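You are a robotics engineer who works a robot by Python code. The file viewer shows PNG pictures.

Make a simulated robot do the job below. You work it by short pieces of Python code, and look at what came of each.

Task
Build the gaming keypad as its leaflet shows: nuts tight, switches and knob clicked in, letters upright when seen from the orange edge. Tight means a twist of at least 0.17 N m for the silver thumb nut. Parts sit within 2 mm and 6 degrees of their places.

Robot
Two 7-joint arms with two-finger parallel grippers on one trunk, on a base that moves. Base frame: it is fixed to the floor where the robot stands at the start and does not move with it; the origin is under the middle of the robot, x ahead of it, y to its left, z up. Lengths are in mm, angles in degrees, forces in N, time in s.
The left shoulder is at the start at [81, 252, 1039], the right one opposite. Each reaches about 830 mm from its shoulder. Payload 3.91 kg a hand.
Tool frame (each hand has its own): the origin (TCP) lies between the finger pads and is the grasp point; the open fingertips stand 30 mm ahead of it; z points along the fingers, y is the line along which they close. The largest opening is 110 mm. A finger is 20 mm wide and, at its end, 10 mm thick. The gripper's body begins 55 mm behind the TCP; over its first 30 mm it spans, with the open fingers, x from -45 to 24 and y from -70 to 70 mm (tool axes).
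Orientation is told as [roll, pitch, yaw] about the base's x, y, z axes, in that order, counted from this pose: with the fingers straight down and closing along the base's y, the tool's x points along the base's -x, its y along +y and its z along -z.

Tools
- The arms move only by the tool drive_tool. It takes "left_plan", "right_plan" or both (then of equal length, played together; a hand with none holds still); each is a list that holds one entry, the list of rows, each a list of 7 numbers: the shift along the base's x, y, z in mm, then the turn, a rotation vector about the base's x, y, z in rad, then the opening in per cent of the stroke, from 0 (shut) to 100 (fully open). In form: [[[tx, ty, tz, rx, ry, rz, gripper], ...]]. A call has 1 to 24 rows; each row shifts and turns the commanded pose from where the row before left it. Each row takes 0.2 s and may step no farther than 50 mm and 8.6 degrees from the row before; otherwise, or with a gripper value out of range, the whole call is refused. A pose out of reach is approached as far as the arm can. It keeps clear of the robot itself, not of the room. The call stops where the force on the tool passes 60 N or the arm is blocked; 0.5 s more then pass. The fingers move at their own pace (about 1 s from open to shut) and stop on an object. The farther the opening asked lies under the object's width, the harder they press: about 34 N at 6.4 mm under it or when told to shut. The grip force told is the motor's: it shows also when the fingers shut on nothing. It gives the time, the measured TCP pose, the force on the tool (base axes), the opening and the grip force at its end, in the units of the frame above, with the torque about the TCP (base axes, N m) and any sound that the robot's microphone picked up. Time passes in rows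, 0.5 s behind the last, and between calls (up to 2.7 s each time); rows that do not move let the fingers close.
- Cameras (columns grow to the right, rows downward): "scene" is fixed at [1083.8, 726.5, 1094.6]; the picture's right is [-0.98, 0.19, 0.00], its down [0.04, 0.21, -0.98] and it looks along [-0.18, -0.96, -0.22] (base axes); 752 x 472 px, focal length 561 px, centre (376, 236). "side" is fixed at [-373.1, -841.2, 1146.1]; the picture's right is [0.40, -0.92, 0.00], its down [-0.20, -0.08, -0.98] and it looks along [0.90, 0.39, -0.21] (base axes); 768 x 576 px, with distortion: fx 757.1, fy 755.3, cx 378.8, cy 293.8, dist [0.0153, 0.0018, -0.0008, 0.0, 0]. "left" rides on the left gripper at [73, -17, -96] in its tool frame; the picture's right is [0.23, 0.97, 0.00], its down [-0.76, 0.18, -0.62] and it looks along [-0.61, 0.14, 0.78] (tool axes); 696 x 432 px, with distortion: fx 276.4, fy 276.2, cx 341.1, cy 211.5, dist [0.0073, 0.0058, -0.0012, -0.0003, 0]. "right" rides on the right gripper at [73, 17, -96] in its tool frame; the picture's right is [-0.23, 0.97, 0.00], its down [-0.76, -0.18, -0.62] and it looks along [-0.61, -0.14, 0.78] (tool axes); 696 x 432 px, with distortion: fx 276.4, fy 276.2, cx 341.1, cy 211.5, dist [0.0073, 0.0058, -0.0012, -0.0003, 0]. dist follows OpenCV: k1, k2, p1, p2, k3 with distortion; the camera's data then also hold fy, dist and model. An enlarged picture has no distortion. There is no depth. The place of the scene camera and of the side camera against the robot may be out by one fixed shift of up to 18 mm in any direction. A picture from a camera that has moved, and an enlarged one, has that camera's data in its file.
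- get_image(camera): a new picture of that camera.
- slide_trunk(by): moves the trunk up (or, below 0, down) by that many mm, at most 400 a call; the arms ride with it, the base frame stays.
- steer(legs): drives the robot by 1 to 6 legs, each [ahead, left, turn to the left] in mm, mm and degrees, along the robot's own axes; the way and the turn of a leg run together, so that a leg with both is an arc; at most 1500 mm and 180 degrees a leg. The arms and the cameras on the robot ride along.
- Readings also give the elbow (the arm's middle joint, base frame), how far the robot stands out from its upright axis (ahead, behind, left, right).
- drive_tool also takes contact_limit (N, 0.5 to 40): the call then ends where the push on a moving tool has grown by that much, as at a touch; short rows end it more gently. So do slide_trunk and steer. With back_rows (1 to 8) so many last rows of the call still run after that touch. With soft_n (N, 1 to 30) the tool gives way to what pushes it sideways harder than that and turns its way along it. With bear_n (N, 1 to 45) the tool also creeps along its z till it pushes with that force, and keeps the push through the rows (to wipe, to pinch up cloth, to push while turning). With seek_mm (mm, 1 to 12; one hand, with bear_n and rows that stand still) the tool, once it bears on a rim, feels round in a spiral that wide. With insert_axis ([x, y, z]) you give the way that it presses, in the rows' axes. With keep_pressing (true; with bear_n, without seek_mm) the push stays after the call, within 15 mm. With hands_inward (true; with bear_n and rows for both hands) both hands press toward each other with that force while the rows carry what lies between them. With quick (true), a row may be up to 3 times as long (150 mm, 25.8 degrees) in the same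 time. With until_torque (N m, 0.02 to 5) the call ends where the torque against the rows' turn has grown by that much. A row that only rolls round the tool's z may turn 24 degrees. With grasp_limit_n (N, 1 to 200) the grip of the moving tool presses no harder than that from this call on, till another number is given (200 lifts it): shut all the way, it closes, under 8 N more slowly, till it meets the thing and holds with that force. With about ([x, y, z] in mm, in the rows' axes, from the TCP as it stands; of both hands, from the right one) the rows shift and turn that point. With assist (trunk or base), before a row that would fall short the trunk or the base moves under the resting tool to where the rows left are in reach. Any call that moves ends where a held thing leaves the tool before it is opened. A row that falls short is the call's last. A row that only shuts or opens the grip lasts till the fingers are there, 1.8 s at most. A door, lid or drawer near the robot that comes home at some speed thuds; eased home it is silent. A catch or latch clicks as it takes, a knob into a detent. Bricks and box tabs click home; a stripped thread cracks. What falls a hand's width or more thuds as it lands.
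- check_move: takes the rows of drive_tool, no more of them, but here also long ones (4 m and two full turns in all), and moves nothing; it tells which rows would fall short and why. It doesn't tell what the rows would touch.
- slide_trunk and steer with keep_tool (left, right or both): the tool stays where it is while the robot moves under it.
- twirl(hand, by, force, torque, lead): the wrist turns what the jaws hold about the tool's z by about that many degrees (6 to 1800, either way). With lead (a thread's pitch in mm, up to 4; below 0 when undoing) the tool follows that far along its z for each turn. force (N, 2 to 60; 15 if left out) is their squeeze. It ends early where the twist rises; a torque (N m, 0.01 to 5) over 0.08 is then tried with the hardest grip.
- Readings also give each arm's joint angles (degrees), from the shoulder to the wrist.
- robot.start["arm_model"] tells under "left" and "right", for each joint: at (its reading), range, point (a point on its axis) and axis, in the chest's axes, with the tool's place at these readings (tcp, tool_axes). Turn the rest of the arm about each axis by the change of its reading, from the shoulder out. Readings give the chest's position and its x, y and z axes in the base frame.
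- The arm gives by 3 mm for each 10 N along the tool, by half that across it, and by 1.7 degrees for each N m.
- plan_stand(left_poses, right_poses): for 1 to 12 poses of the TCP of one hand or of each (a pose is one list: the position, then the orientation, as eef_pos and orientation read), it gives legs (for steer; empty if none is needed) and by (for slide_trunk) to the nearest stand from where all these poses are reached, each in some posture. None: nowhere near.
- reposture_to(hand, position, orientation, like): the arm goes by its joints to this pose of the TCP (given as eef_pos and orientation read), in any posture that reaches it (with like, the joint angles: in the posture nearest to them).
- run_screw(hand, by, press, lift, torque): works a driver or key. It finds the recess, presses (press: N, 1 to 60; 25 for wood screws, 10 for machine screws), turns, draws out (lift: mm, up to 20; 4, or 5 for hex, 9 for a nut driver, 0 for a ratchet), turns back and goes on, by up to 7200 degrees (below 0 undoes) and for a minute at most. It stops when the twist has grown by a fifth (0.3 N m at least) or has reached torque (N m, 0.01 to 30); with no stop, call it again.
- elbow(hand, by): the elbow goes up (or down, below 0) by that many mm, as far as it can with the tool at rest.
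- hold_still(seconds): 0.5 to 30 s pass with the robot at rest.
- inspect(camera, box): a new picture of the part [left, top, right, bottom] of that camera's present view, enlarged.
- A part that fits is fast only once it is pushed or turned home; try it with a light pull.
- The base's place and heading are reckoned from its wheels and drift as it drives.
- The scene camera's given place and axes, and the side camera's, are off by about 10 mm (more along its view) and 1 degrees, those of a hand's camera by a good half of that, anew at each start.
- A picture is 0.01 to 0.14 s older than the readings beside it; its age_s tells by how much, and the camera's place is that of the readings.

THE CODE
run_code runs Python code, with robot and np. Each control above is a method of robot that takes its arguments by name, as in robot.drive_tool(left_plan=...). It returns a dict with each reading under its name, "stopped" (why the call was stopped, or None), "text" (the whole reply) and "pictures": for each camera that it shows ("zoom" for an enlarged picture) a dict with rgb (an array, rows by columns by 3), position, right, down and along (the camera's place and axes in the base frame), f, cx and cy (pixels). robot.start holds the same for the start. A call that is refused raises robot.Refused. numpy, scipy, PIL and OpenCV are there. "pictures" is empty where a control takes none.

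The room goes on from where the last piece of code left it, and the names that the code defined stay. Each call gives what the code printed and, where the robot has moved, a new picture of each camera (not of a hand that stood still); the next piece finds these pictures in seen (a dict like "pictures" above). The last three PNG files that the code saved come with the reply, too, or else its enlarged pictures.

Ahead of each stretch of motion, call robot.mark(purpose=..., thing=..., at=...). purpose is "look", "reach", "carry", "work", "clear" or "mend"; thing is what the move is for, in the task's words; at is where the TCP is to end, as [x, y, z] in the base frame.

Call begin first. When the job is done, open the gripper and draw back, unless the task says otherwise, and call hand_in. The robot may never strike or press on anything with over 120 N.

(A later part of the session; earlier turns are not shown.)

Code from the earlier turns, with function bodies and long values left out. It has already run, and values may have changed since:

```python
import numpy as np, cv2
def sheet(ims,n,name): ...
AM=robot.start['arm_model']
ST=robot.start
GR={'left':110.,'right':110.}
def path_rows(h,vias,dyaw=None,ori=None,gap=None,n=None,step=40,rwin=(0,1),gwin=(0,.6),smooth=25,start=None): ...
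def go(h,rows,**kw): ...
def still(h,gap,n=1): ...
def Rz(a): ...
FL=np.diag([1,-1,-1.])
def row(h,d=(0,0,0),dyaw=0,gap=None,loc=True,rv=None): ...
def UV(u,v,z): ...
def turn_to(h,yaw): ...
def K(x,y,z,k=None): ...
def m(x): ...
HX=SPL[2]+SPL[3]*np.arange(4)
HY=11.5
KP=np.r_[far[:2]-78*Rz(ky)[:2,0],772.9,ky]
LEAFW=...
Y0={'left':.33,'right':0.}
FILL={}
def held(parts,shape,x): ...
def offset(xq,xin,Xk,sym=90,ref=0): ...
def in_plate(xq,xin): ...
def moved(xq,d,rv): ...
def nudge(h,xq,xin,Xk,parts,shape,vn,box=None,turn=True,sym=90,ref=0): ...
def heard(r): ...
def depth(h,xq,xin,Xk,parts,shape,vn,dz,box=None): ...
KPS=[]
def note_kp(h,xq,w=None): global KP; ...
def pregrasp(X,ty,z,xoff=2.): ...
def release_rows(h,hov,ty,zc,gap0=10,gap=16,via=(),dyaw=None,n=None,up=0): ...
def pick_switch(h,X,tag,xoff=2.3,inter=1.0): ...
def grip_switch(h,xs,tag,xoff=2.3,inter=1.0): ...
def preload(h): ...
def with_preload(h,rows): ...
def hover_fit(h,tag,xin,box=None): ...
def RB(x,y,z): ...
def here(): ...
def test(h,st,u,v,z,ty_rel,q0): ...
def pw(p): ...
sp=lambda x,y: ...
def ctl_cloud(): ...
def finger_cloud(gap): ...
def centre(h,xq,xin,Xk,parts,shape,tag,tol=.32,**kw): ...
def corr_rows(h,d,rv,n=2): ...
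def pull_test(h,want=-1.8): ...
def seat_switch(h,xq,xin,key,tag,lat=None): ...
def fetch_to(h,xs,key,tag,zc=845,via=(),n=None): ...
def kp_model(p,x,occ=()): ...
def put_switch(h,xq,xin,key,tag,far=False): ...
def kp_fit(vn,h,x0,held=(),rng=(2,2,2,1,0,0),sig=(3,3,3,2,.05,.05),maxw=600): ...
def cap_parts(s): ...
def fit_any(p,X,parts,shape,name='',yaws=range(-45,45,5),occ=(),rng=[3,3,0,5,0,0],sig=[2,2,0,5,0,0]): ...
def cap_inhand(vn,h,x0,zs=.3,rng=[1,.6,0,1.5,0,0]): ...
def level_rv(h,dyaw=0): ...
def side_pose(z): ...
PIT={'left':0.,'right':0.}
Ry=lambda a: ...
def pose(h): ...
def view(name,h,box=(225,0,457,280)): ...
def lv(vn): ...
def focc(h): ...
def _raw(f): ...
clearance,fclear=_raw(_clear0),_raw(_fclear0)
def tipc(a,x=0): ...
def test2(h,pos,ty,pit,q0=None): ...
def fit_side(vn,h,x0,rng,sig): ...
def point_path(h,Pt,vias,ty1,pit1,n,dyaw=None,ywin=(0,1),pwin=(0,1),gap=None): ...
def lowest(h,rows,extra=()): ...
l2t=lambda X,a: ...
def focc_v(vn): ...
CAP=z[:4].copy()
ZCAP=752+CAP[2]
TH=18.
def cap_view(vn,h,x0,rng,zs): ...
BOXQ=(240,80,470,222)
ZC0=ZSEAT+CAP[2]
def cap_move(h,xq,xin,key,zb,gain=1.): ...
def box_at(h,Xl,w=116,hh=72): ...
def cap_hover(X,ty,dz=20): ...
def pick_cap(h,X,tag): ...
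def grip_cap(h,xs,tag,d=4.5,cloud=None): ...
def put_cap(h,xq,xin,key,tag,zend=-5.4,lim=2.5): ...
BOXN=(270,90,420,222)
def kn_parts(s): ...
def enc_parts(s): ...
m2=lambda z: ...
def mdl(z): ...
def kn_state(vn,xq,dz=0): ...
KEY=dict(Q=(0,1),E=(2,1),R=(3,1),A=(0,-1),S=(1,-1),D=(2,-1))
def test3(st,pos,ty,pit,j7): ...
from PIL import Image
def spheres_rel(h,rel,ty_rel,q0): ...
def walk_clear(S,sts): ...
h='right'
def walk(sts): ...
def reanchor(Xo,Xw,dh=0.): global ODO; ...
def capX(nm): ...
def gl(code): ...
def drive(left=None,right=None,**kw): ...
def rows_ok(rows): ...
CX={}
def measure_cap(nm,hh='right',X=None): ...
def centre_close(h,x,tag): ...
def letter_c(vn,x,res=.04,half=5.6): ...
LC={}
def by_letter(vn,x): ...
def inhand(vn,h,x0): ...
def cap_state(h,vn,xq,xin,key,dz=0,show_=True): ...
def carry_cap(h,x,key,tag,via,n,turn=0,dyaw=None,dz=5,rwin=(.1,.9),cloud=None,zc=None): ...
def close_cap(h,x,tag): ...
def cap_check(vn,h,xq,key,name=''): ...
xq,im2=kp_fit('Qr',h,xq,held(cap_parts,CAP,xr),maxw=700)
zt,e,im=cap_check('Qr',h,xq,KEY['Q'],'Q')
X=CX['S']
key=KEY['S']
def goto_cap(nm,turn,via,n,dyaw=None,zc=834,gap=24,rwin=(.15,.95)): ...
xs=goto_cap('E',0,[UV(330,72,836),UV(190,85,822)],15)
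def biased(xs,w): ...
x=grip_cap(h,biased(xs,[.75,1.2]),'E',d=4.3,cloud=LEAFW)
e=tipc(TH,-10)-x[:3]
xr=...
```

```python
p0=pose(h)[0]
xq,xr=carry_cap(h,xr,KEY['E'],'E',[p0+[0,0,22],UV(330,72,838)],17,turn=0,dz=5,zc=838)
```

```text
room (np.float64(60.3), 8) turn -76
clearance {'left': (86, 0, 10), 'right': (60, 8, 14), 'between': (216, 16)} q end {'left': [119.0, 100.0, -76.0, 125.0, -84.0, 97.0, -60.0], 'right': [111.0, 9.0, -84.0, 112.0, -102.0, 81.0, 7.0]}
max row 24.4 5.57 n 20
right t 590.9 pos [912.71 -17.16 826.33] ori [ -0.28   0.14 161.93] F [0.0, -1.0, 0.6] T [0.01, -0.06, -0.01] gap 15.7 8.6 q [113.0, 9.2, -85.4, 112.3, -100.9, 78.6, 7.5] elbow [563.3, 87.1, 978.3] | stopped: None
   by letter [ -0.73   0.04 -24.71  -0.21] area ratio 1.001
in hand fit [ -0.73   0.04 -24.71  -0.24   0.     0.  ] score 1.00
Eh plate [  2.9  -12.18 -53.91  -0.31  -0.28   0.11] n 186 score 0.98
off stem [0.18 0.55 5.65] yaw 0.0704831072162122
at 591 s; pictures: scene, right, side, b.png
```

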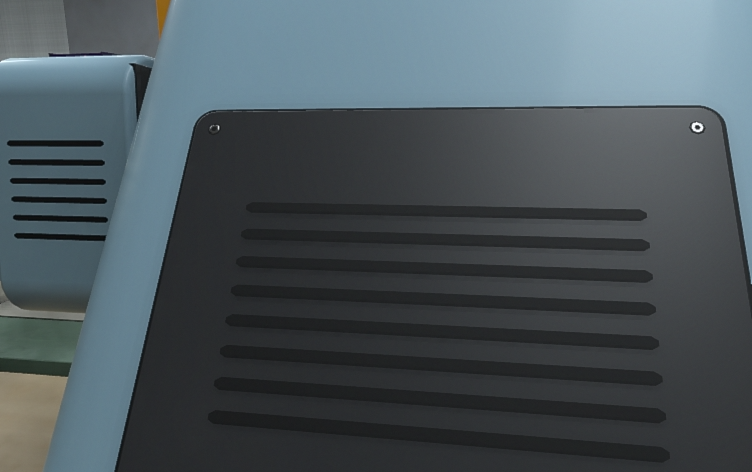

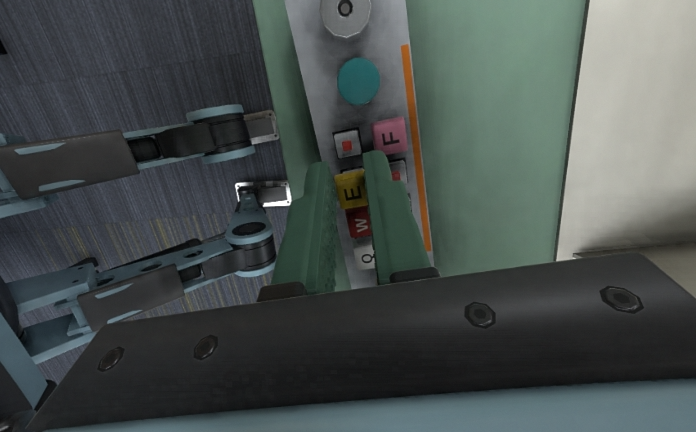

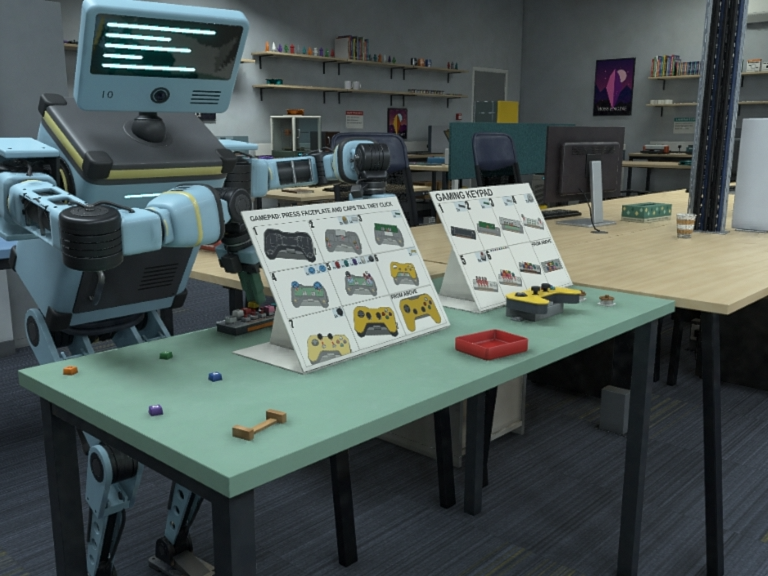

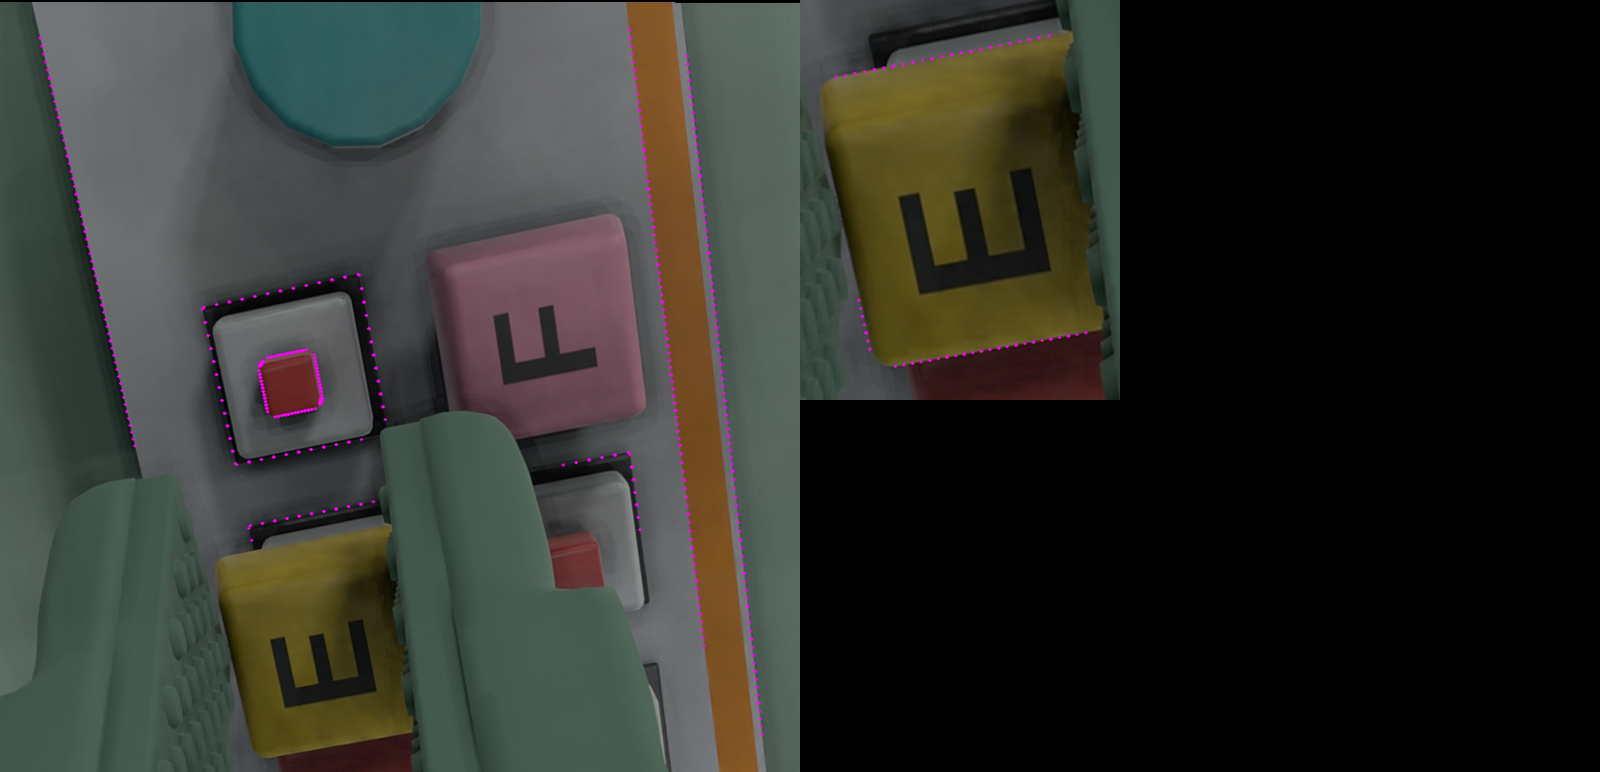

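```python
def put_cap(h,xq,xin,key,tag,zend=-3.6,lim=3.5,gain0=.5,slack=.9):
    robot.mark(purpose='carry',thing=tag+' cap',at=list(map(float,pose(h)[0]+[0,0,zend-(in_plate(xq,xin)[2]-ZC0)])))
    xq=cap_move(h,xq,xin,key,1.4,gain0);xq,x2,e=cap_state(h,tag+'n0',xq,xin,key)
    if np.abs(e[:2]).max()>1.0:
        xq=cap_move(h,xq,xin,key,max(.8,e[2]-.2),.7);xq,x2,e=cap_state(h,tag+'n1',xq,xin,key)
    for k in range(3):
        if np.abs(e[:2]).max()>1.2 or abs(x2[0]-xin[0])>.5: print('check');return xq,e,False
        z0=pose(h)[0][2];D=e[2]-zend;n=int(np.ceil(D/1.0))
        rows=([row(h,Rz(KP[3])@np.r_[-.7*e[:2],0]+[0,0,-.2 if k==0 else .1],loc=False)] if np.abs(e[:2]).max()>.25 else [])+[row(h,(0,0,-D/n))]*n+still(h,0,1)
        r=drive(**{h:rows},contact_limit=lim);print(ST[h+'_force']);xq,x2,e=cap_state(h,tag+f'd{k}',xq,xin,key,z0-pose(h)[0][2])
        if e[2]<zend+slack: return xq,e,True
    return xq,e,False
def let_go(h,xq,xin,tag,others=(),gap=20.5,box=None):
    robot.mark(purpose='clear',thing=tag+' cap',at=list(map(float,pose(h)[0])))
    r=drive(**{h:[row(h,gap=gap)]+still(h,gap,2)});print(heard(r))
    view(tag+'r',h,box or BOXQ);xq,im2=kp_fit(tag+'r',h,xq,held(cap_parts,CAP,xin),maxw=700);ims=[im2]
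    for nm,key in [(tag,KEY[tag])]+list(others): ims.append(cap_check(tag+'r',h,xq,key,nm)[2])
    sheet(ims[:2],2,'b.png');FILL[KEY[tag]]='cap';note_kp(h,xq);return xq
xq,e,ok=put_cap(h,xq,xr,KEY['E'],'E',zend=-3.4,gain0=0.)
if ok: xq=let_go(h,xq,xr,'E',[('F',(3,-1))])
```

```text
by letter [ -0.74   0.04 -24.71  -0.24] area ratio 1.003
in hand fit [ -0.75   0.04 -24.71  -0.2    0.     0.  ] score 0.99
En0 plate [  2.93 -11.2  -50.05  -0.29  -0.22   0.17] n 164 score 0.98
base from stem top [ 0.12 -0.37  1.77] yaw 0.10
STOPPED stopped in row 8 (right hand): the force on the tool changed by as much as was asked; the commanded pose now lies on the row's line, as far along as the tool got
[1.4, -0.1, -0.1]
   by letter [ -0.74   0.04 -24.71  -0.24] area ratio 1.000
in hand fit [ -0.72   0.04 -24.71   0.01   0.     0.  ] score 1.00
Ed0 plate [  3.27 -11.46 -46.19  -0.28  -0.21   0.19] n 160 score 0.97
base from stem top [-0.21 -0.1  -2.08] yaw 0.29
[0.2, 0.6, 0.9]
   by letter [ -0.74   0.03 -24.71  -0.24] area ratio 1.011
in hand fit [ -0.72   0.03 -24.71   0.01   0.     0.  ] score 1.00
Ed1 plate [  3.24 -11.45 -45.37  -0.3   -0.11   0.17] n 160 score 0.98
base from stem top [-0.17 -0.09 -2.93] yaw 0.31
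[]
Er plate [  3.25 -11.44 -45.39  -0.34  -0.11   0.16] n 177 score 0.98
E fit [ -0.34   0.01 -26.49   0.32   0.     0.  ] score 1.00
E top on stem 18.00 (score 0.99); free fit off seat [ 0.22 -0.11  0.71] yaw 0.7
F fit [ 21.24 -22.83 -26.8   -0.58   0.     0.  ] score 0.97
F top on stem 18.25 (score 0.92); free fit off seat [-0.04  0.17  0.42] yaw -0.2
at 596 s; pictures: scene, right, side, a.png, b.png
```

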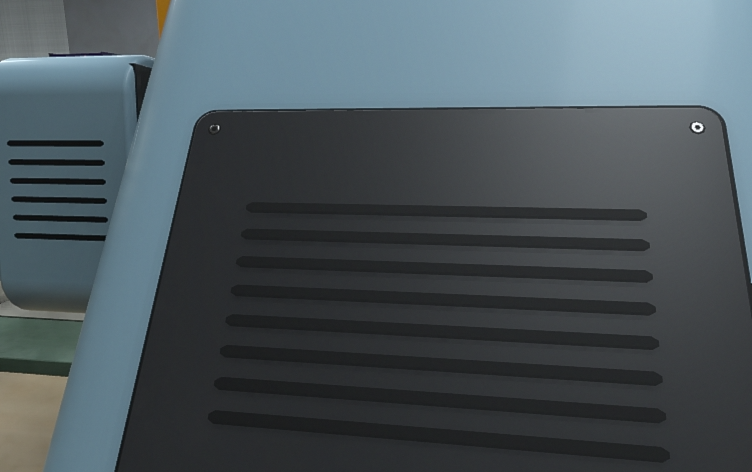

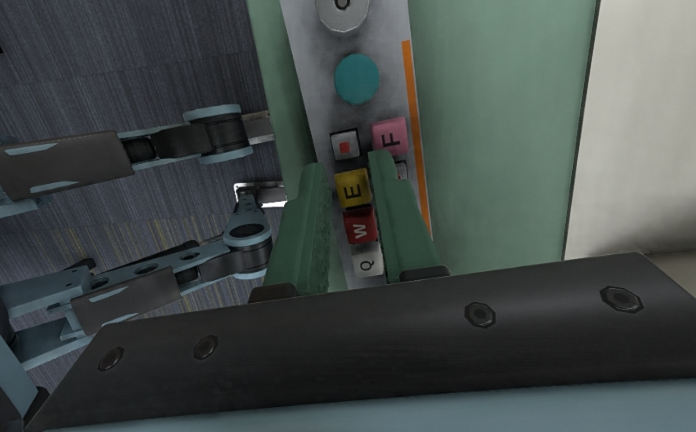

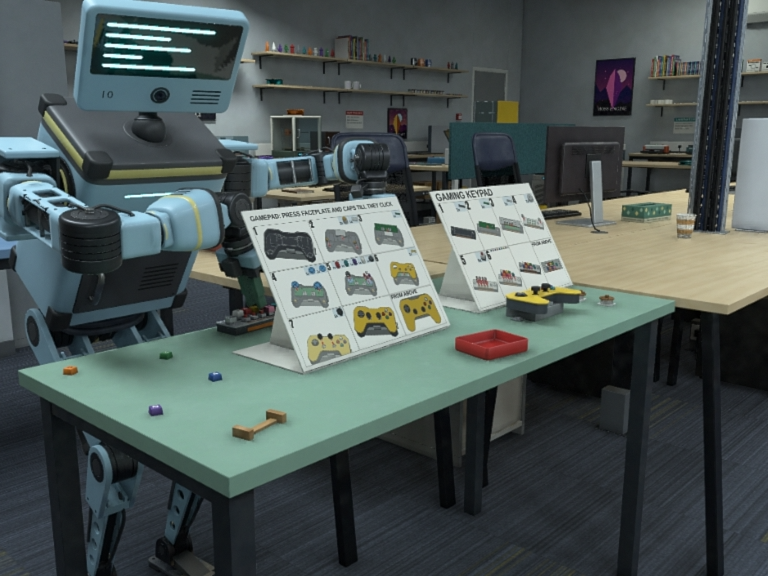

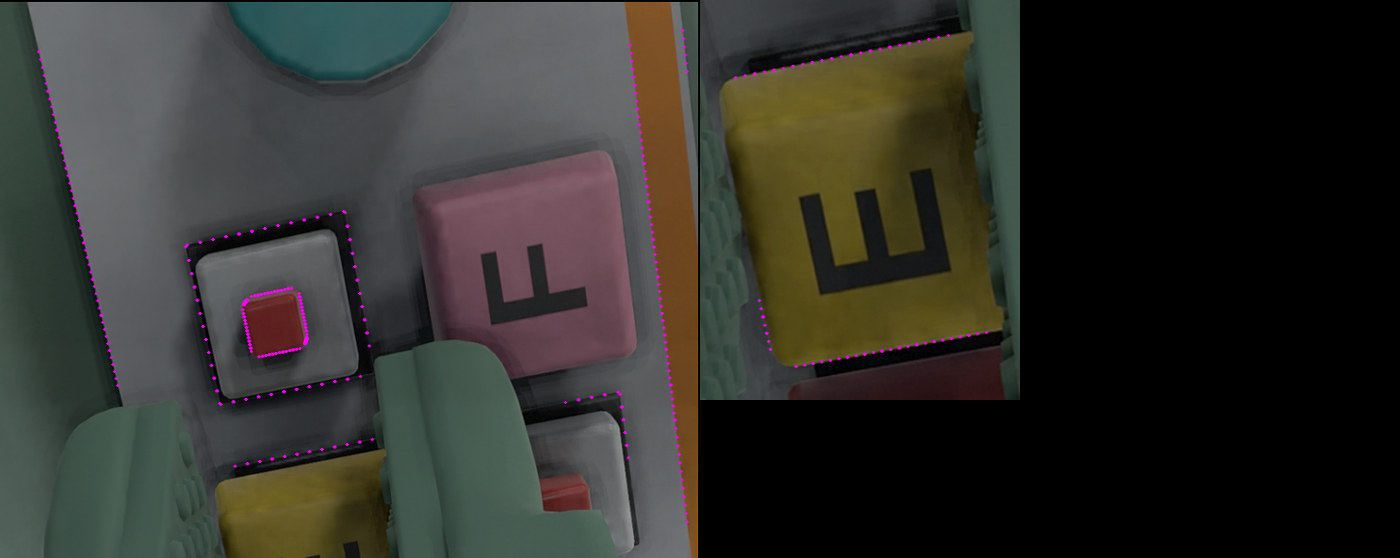

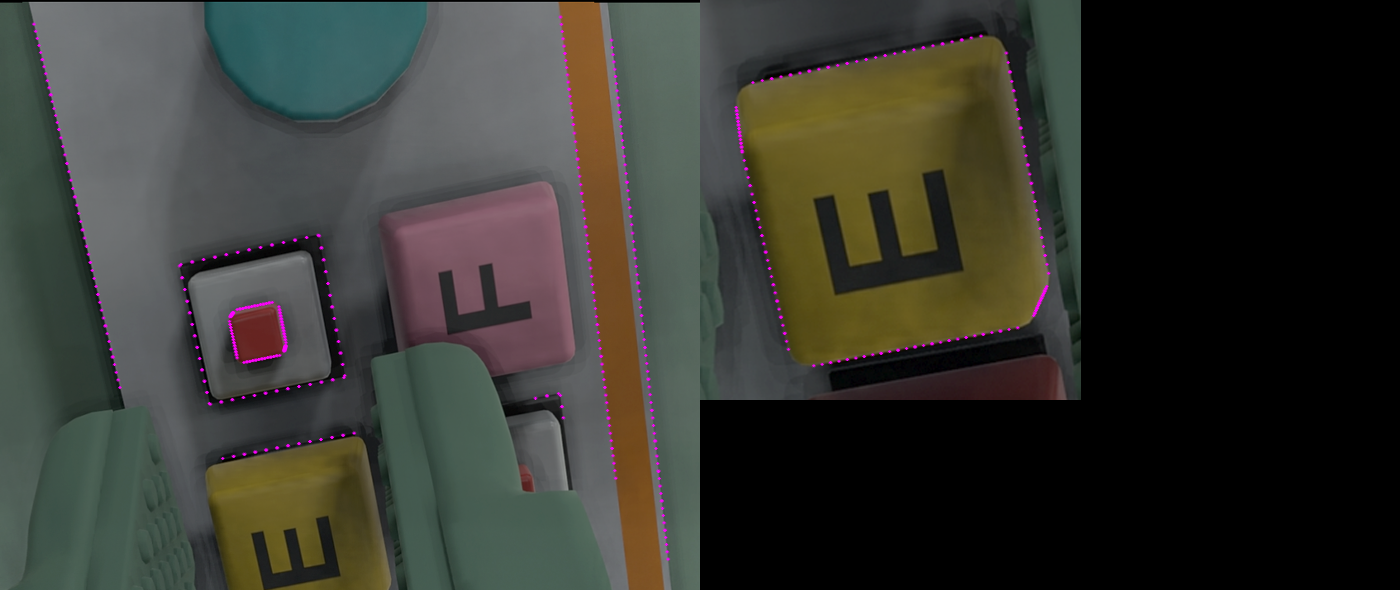

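```python
xs=goto_cap('S',90,[UV(330,70,836),UV(100,80,822)],19,dyaw=110,rwin=(.14,.95))
```

```text
turn 110 low [50.5, 52.3, 52.6, 52.9, 53.3, 53.6, 53.7, 52.3] [-4.4  1.1 14. ]
room (np.float64(61.4), 7)
clearance {'left': (86, 0, 10), 'right': (62, 6, 14), 'between': (219, 0)} q end {'left': [119.0, 100.0, -75.0, 125.0, -83.0, 97.0, -60.0], 'right': [110.0, 63.0, -82.0, 118.0, -88.0, 105.0, -150.0]}
every row is in reach
max row 26.7 7.17 n 22
right t 600.1 pos [515.99 112.67 810.  ] ori [  0.14   0.01 -87.54] F [-0.1, -0.4, 0.2] T [0.02, 0.01, -0.06] gap 23.3 0.1 q [110.6, 63.5, -83.1, 118.2, -88.3, 104.1, -149.8] elbow [379.6, 331.3, 1000.7] | stopped: None
S fit [ -1.05   0.12 -46.31  -0.17   0.     0.  ] score 0.99
letter yaw in hand 90.0
letter (array([-0.05, -0.02]), np.float64(27.1888))
at 600 s; pictures: scene, right, side, b.png
```

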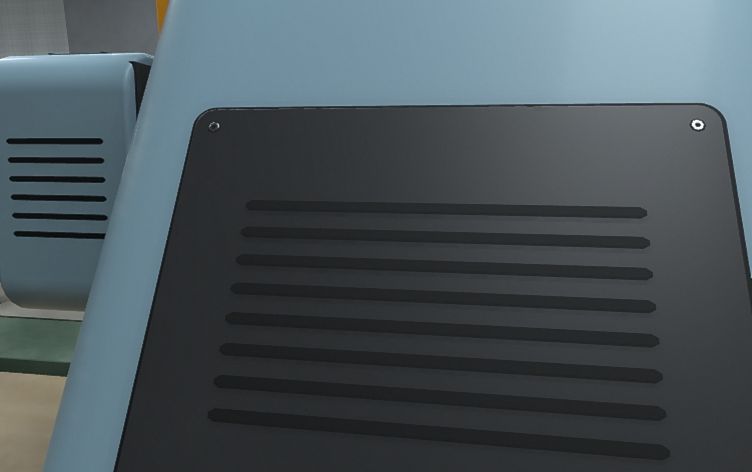

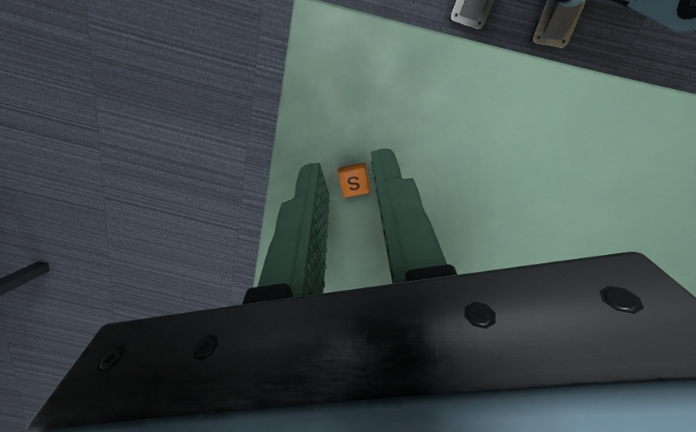

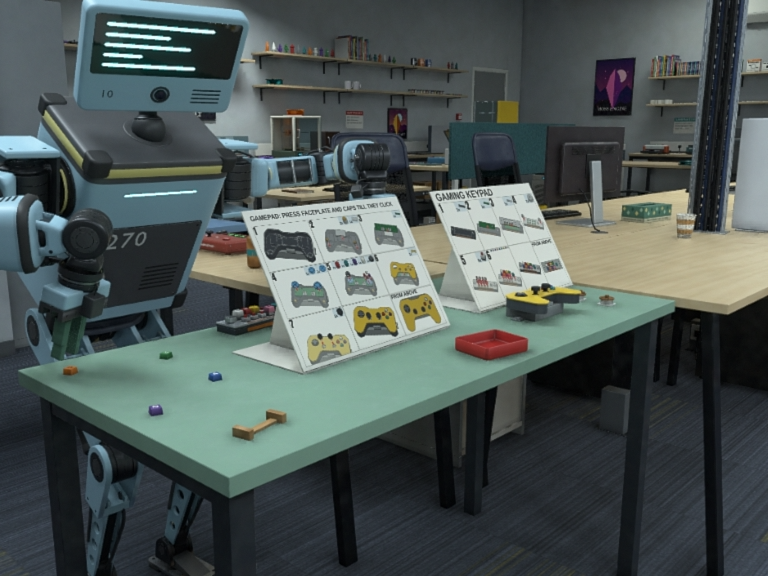

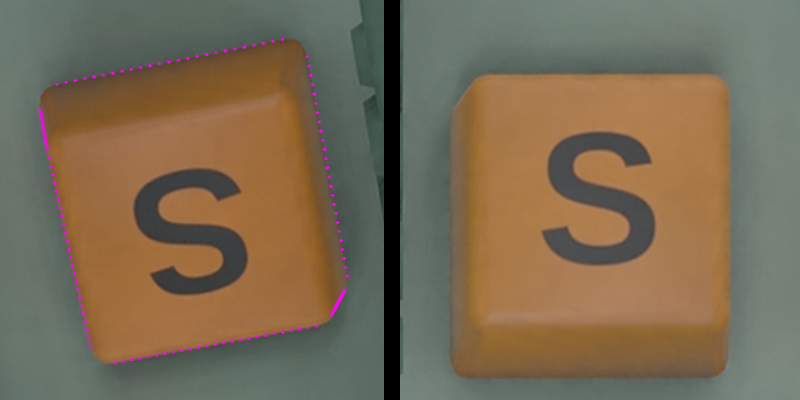

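```python
c_,ar_,m_=letter_c('Sa',xs+[0,0,0,90,0,0]);ys_,xs_=np.nonzero(m_);mid_=(ys_.min()+ys_.max())/2
for nm_,sel in(('top',ys_<mid_-20),('bottom',ys_>mid_+20)): print(nm_,'width %.2f'%((xs_[sel].max()-xs_[sel].min())*.04))
x=grip_cap(h,biased(xs,[.55,1.4]),'S',d=3.9,cloud=LEAFW)
e=tipc(TH,-10)-x[:3];print('world off',pose(h)[1]@FL@e)
if x is not None and 3<-e[2]<5.8 and np.abs(e[:2]).max()<2: xr,ok=centre_close(h,x,'S')
```

```text
top width 6.20
bottom width 6.76
room (np.float64(189.3), 0)
So fit [ -2.3    0.3  -27.87  -0.11   0.     0.  ] score 0.99
   corner from top centre [ 1.49 -0.3  -1.99]
world off [ 0.25  1.5  -1.99]
at 601 s; pictures: scene, right, side, a.png
```

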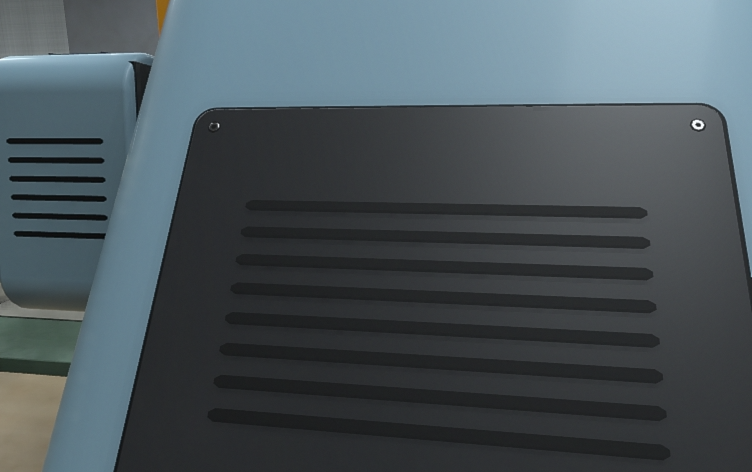

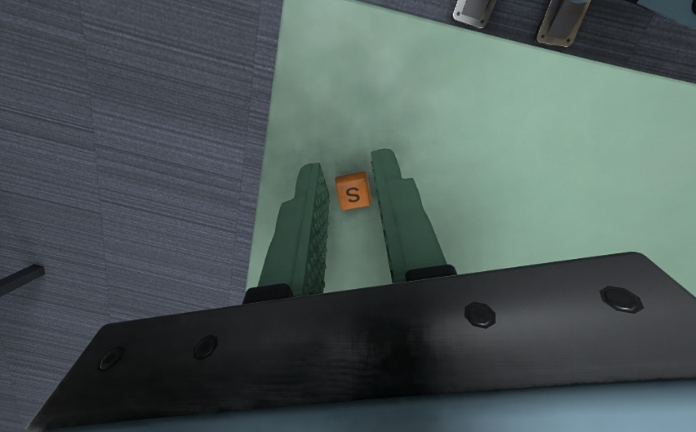

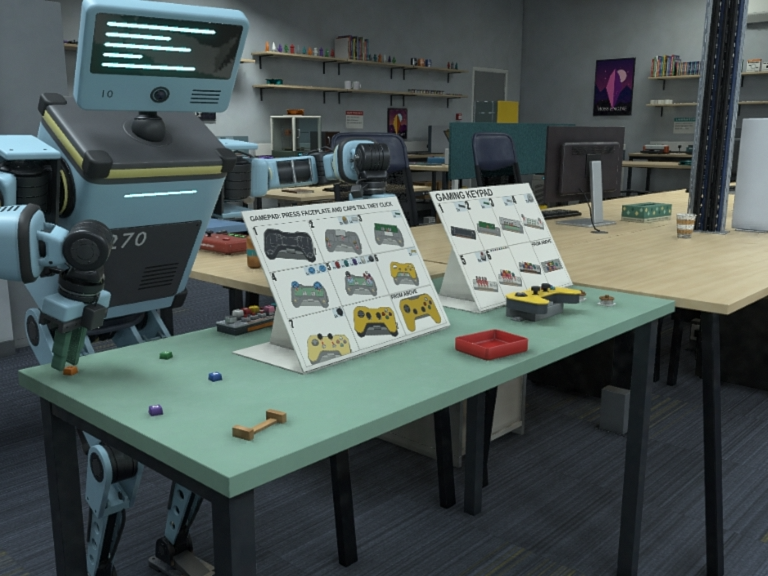

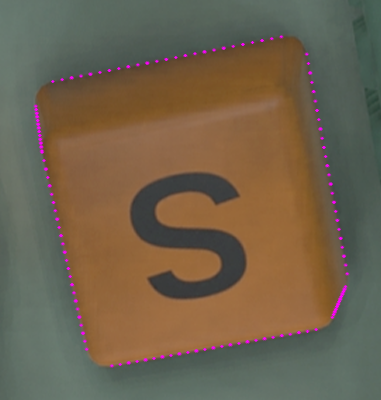

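```python
print('z by arm',ZCAP-pose(h)[0][2],'by picture',x[2])
def settle(h,x,tag,d,gain=.85):
    e=tipc(PIT[h],-10)+[0,Y0[h],d]-x[:3];t=-e*[gain,gain,1];t[:2]*=np.abs(e[:2])>.4
    drive(**{h:[row(h,t)]+still(h,GR[h],2)});x0=x.copy();x0[:3]-=t
    x,im=cap_view(tag+'o',h,x0,[1.5,1.5,0,2,0,0],.5);print('z by arm',ZCAP-pose(h)[0][2]);return x
x=settle(h,x,'S',4.4,.7);e=tipc(TH,-10)-x[:3]
if 3.2<-e[2]<5.8 and np.abs(e[:2]).max()<.9: xr,ok=close_cap(h,x,'S')
```

```text
z by arm -26.99933776706905 by picture -27.87193794045776
So fit [ -0.45   0.72 -24.86  -0.08   0.     0.  ] score 0.99
   corner from top centre [-0.36 -0.72 -5.01]
z by arm -24.71713601806448
right t 604.2 pos [515.38 111.48 790.19] ori [  0.19  -0.01 -87.71] F [0.2, 0.1, 0.5] T [0.01, -0.01, -0.04] gap 15.6 8.9 q [108.5, 63.1, -83.8, 117.5, -90.5, 102.3, -150.3] elbow [382.5, 331.5, 995.7] | stopped: None
   by letter [ -0.54  -0.03 -24.86  -0.08] area ratio 1.006
in hand fit [ -0.52  -0.03 -24.86  -0.07   0.     0.  ] score 0.99
held True [-0.35, 0.29, -0.07] corner [-0.27  0.03 -5.01]
at 604 s; pictures: scene, right, side, c.png
```

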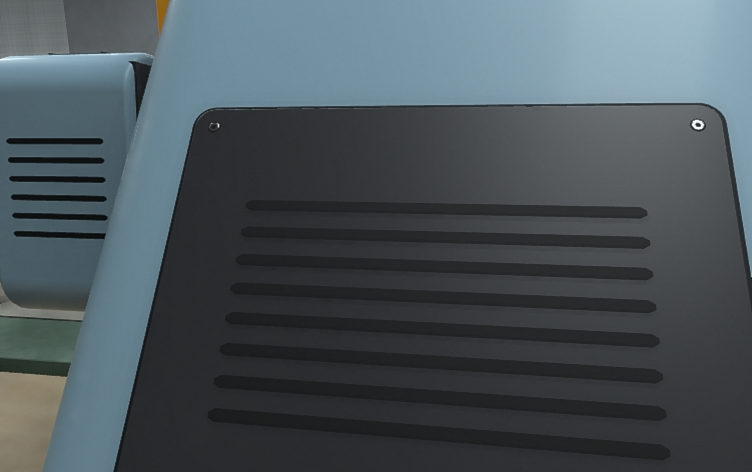

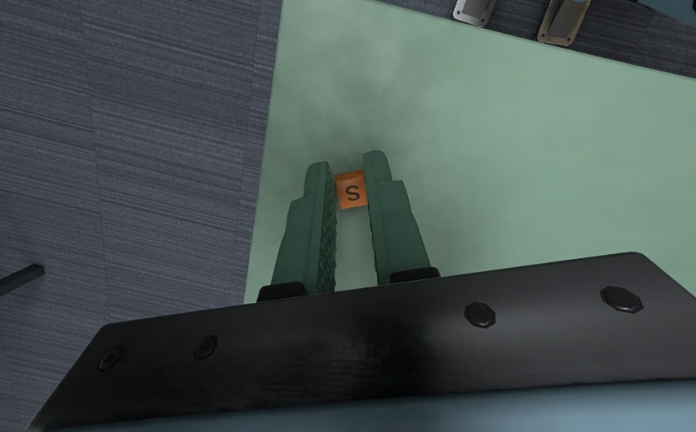

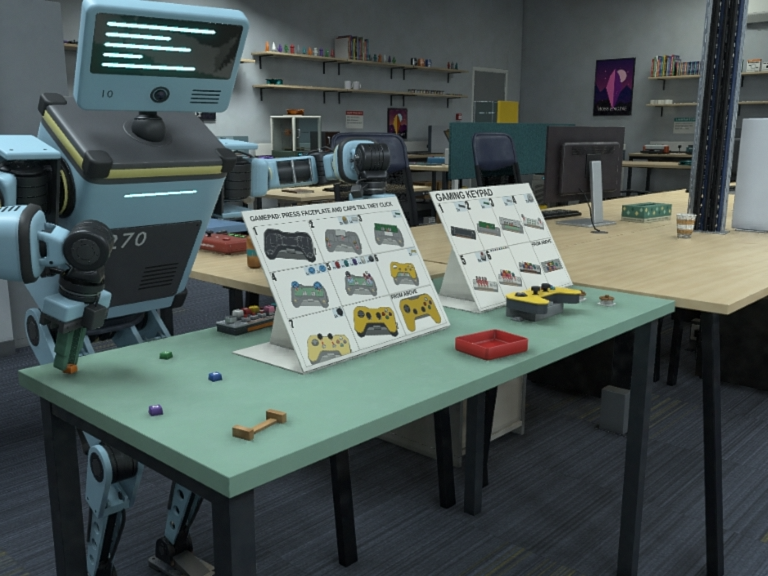

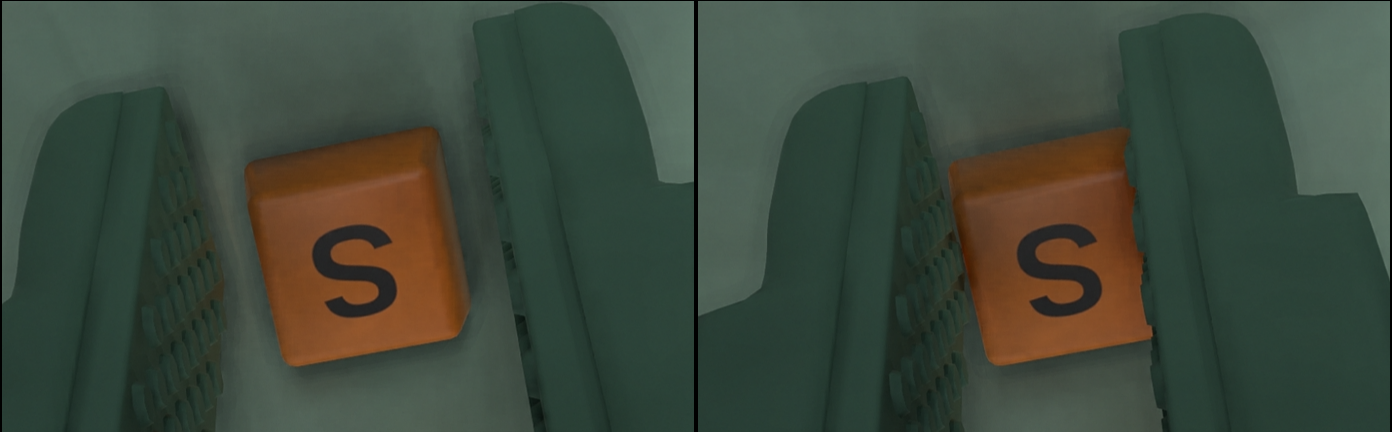

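```python
p0=pose(h)[0]
xq,xr=carry_cap(h,xr,KEY['S'],'S',[p0+[0,0,20],UV(220,75,822),UV(360,72,838)],28,turn=90,dyaw=-201,dz=5,zc=838,rwin=(.04,.93))
```

```text
room (np.float64(92.0), 24) turn -201
clearance {'left': (86, 0, 10), 'right': (92, 24, 15), 'between': (225, 28)} q end {'left': [119.0, 100.0, -76.0, 125.0, -84.0, 97.0, -60.0], 'right': [108.0, 2.0, -83.0, 112.0, -121.0, 106.0, 99.0]}
max row 17.6 8.05 n 31
right t 611.0 pos [882.11 -33.48 829.56] ori [-0.1   0.01 71.86] F [0.1, 0.6, 0.0] T [0.05, -0.02, 0.01] gap 15.6 9.2 q [117.3, 2.5, -89.5, 113.1, -113.4, 97.3, 104.0] elbow [595.6, 67.5, 1001.8] | stopped: None
   by letter [ -0.68  -0.03 -24.86  -0.07] area ratio 1.017
in hand fit [ -0.63  -0.03 -24.86  -0.18   0.     0.  ] score 0.96
Sh plate [-11.08  26.61 -56.54  89.69   0.     0.09] n 51 score 1.00
off stem [-0.74  0.95  8.04] yaw 0.13307334336671772
at 611 s; pictures: scene, right, side, b.png
```

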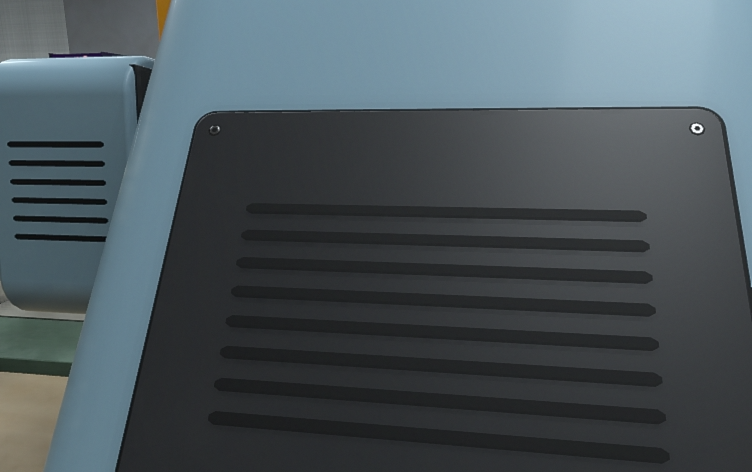

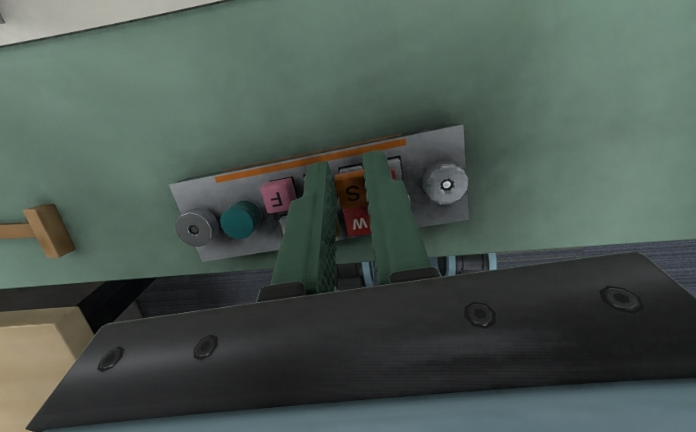

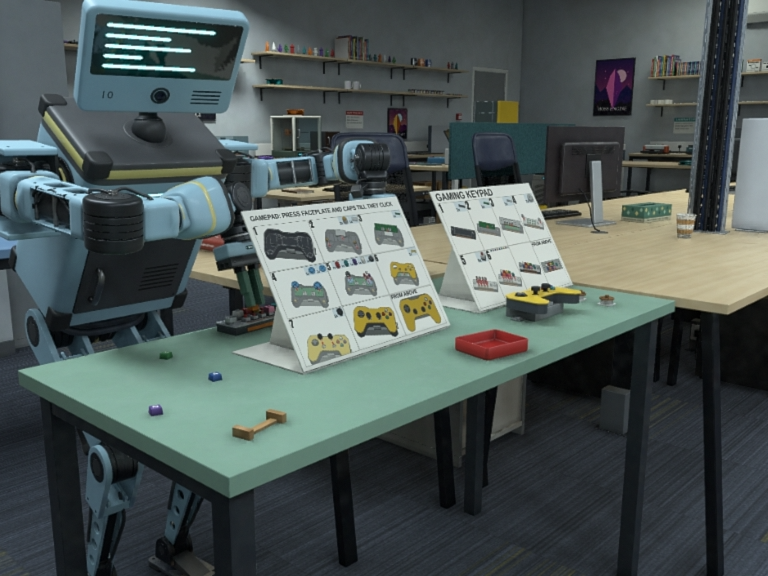

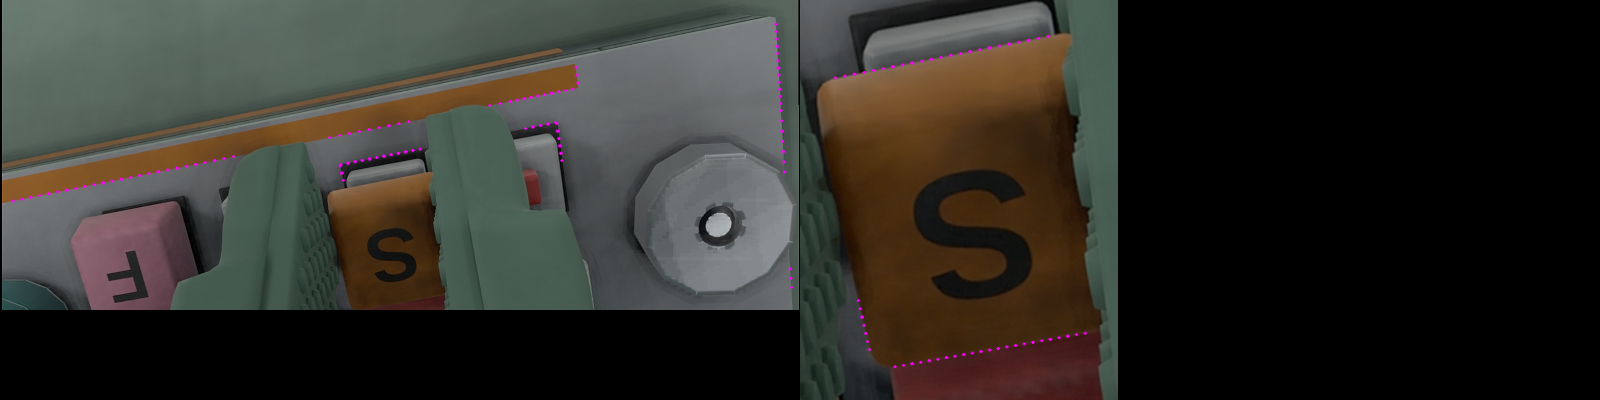

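```python
BOXN0,BOXQ0=BOXN,BOXQ
BOXN=BOXQ=(150,105,498,280)
KPS.pop()
xq,x2,e=cap_state(h,'Sh2',xq,xr,KEY['S']);print(note_kp(h,xq),KP)
xq2,im=kp_fit('Sh2',h,xq,held(cap_parts,CAP,x2),maxw=1500);Image.fromarray(im).save('b.png')
```

```text
by letter [ -0.67  -0.03 -24.86  -0.18] area ratio 1.020
in hand fit [ -0.62  -0.03 -24.86  -0.1    0.     0.  ] score 0.96
Sh2 plate [-11.07  26.65 -56.46  89.71   0.03   0.13] n 87 score 1.00
base from stem top [-0.82  0.97  7.94] yaw 0.19
[910.98 -31.3  773.15 -18.44] [911.49 -30.29 773.15 -18.4 ]
Sh2 plate [-11.07  26.65 -56.46  89.71   0.03   0.13] n 87 score 1.00
at 611 s; pictures: a.png, b.png
```

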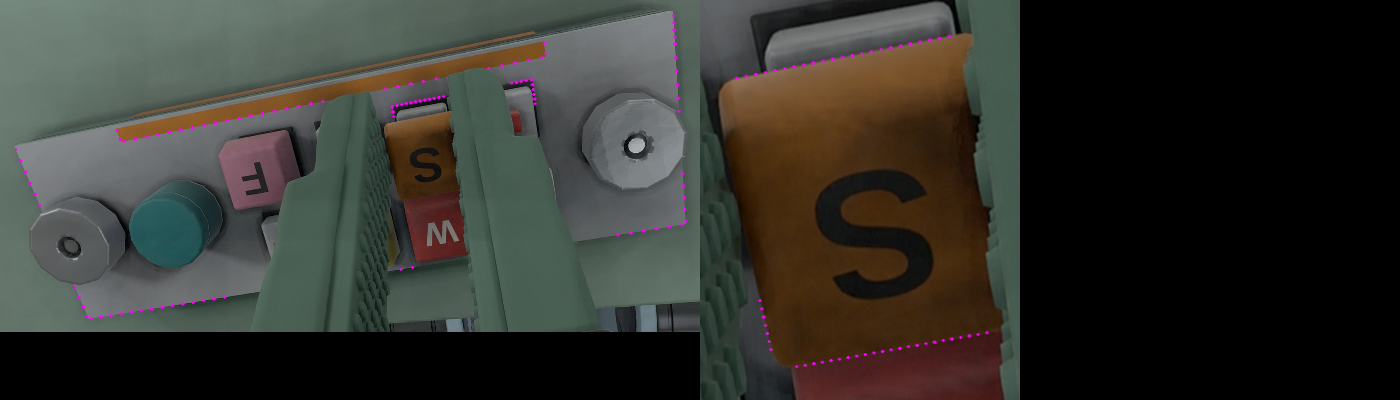

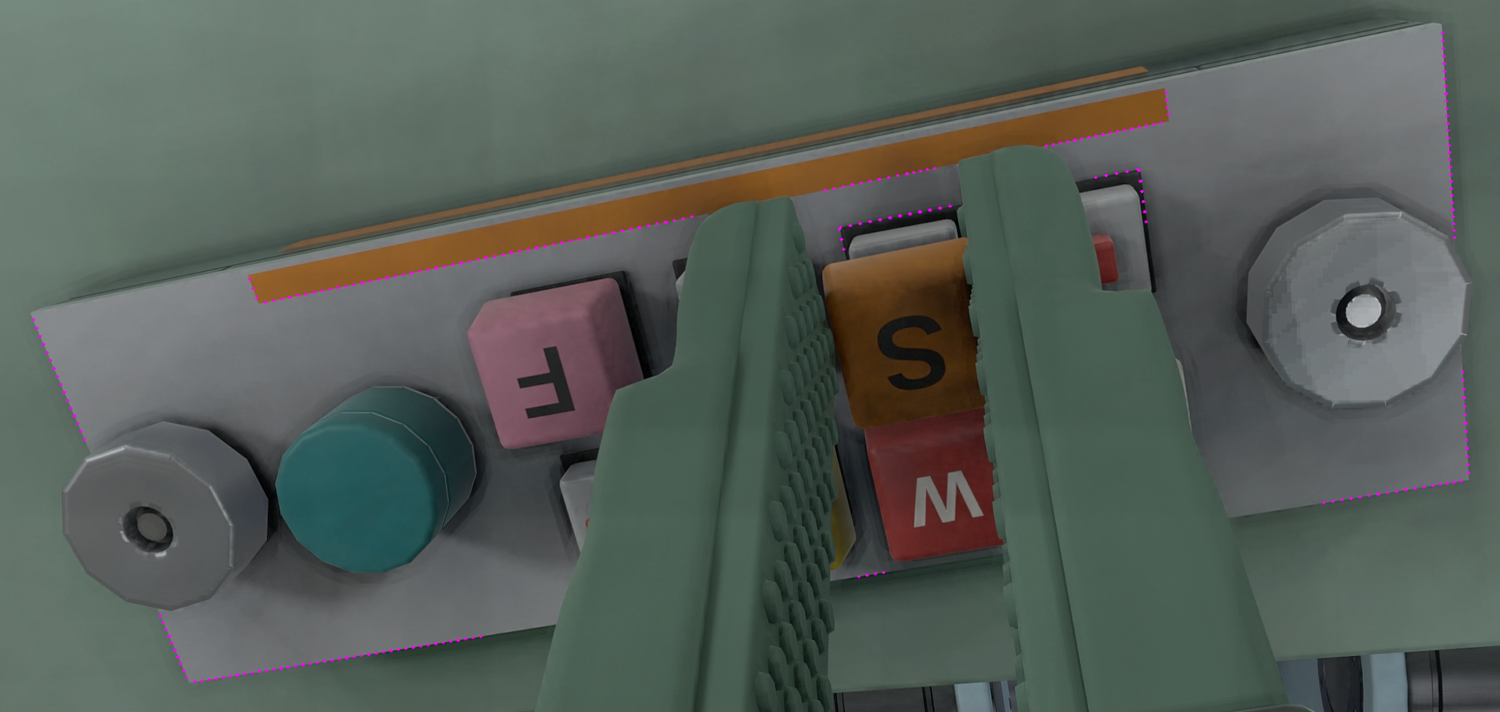

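```python
xr=x2
xq,e,ok=put_cap(h,xq,xr,KEY['S'],'S',zend=-3.8,gain0=.6,slack=1.2)
if ok: xq=let_go(h,xq,xr,'S',[('F',(3,-1)),('W',(1,1))])
```

```text
by letter [ -0.67  -0.03 -24.86  -0.1 ] area ratio 1.020
in hand fit [ -0.67  -0.03 -24.86  -0.11   0.     0.  ] score 1.00
Sn0 plate [-11.83  25.69 -48.76  90.22  -0.03   0.17] n 81 score 1.00
base from stem top [0.05 0.42 0.22] yaw -0.33
[0.1, -2.3, 0.5]
   by letter [ -0.66  -0.03 -24.86  -0.1 ] area ratio 1.017
in hand fit [ -0.61  -0.03 -24.86  -0.03   0.     0.  ] score 1.00
Sd0 plate [-12.11  26.03 -44.23  90.25   0.11   0.22] n 81 score 1.00
base from stem top [-0.29  0.2  -4.31] yaw -0.28
[]
Sr plate [-11.93  26.   -44.19  90.23   0.11   0.22] n 74 score 1.00
S fit [ -0.24   0.03 -25.06  89.58   0.     0.  ] score 1.00
S top on stem 18.50 (score 0.98); free fit off seat [-0.21 -0.04  0.86] yaw -0.7
F fit [ -0.57  44.05 -25.49  89.98   0.     0.  ] score 1.00
F top on stem 18.50 (score 0.99); free fit off seat [-0.11  0.1   0.59] yaw -0.3
W fit [-22.82   0.08 -24.33  90.53   0.     0.  ] score 0.99
W top on stem 18.75 (score 0.97); free fit off seat [-0.07 -0.46  1.54] yaw 0.3
at 614 s; pictures: scene, right, side, a.png, b.png
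```

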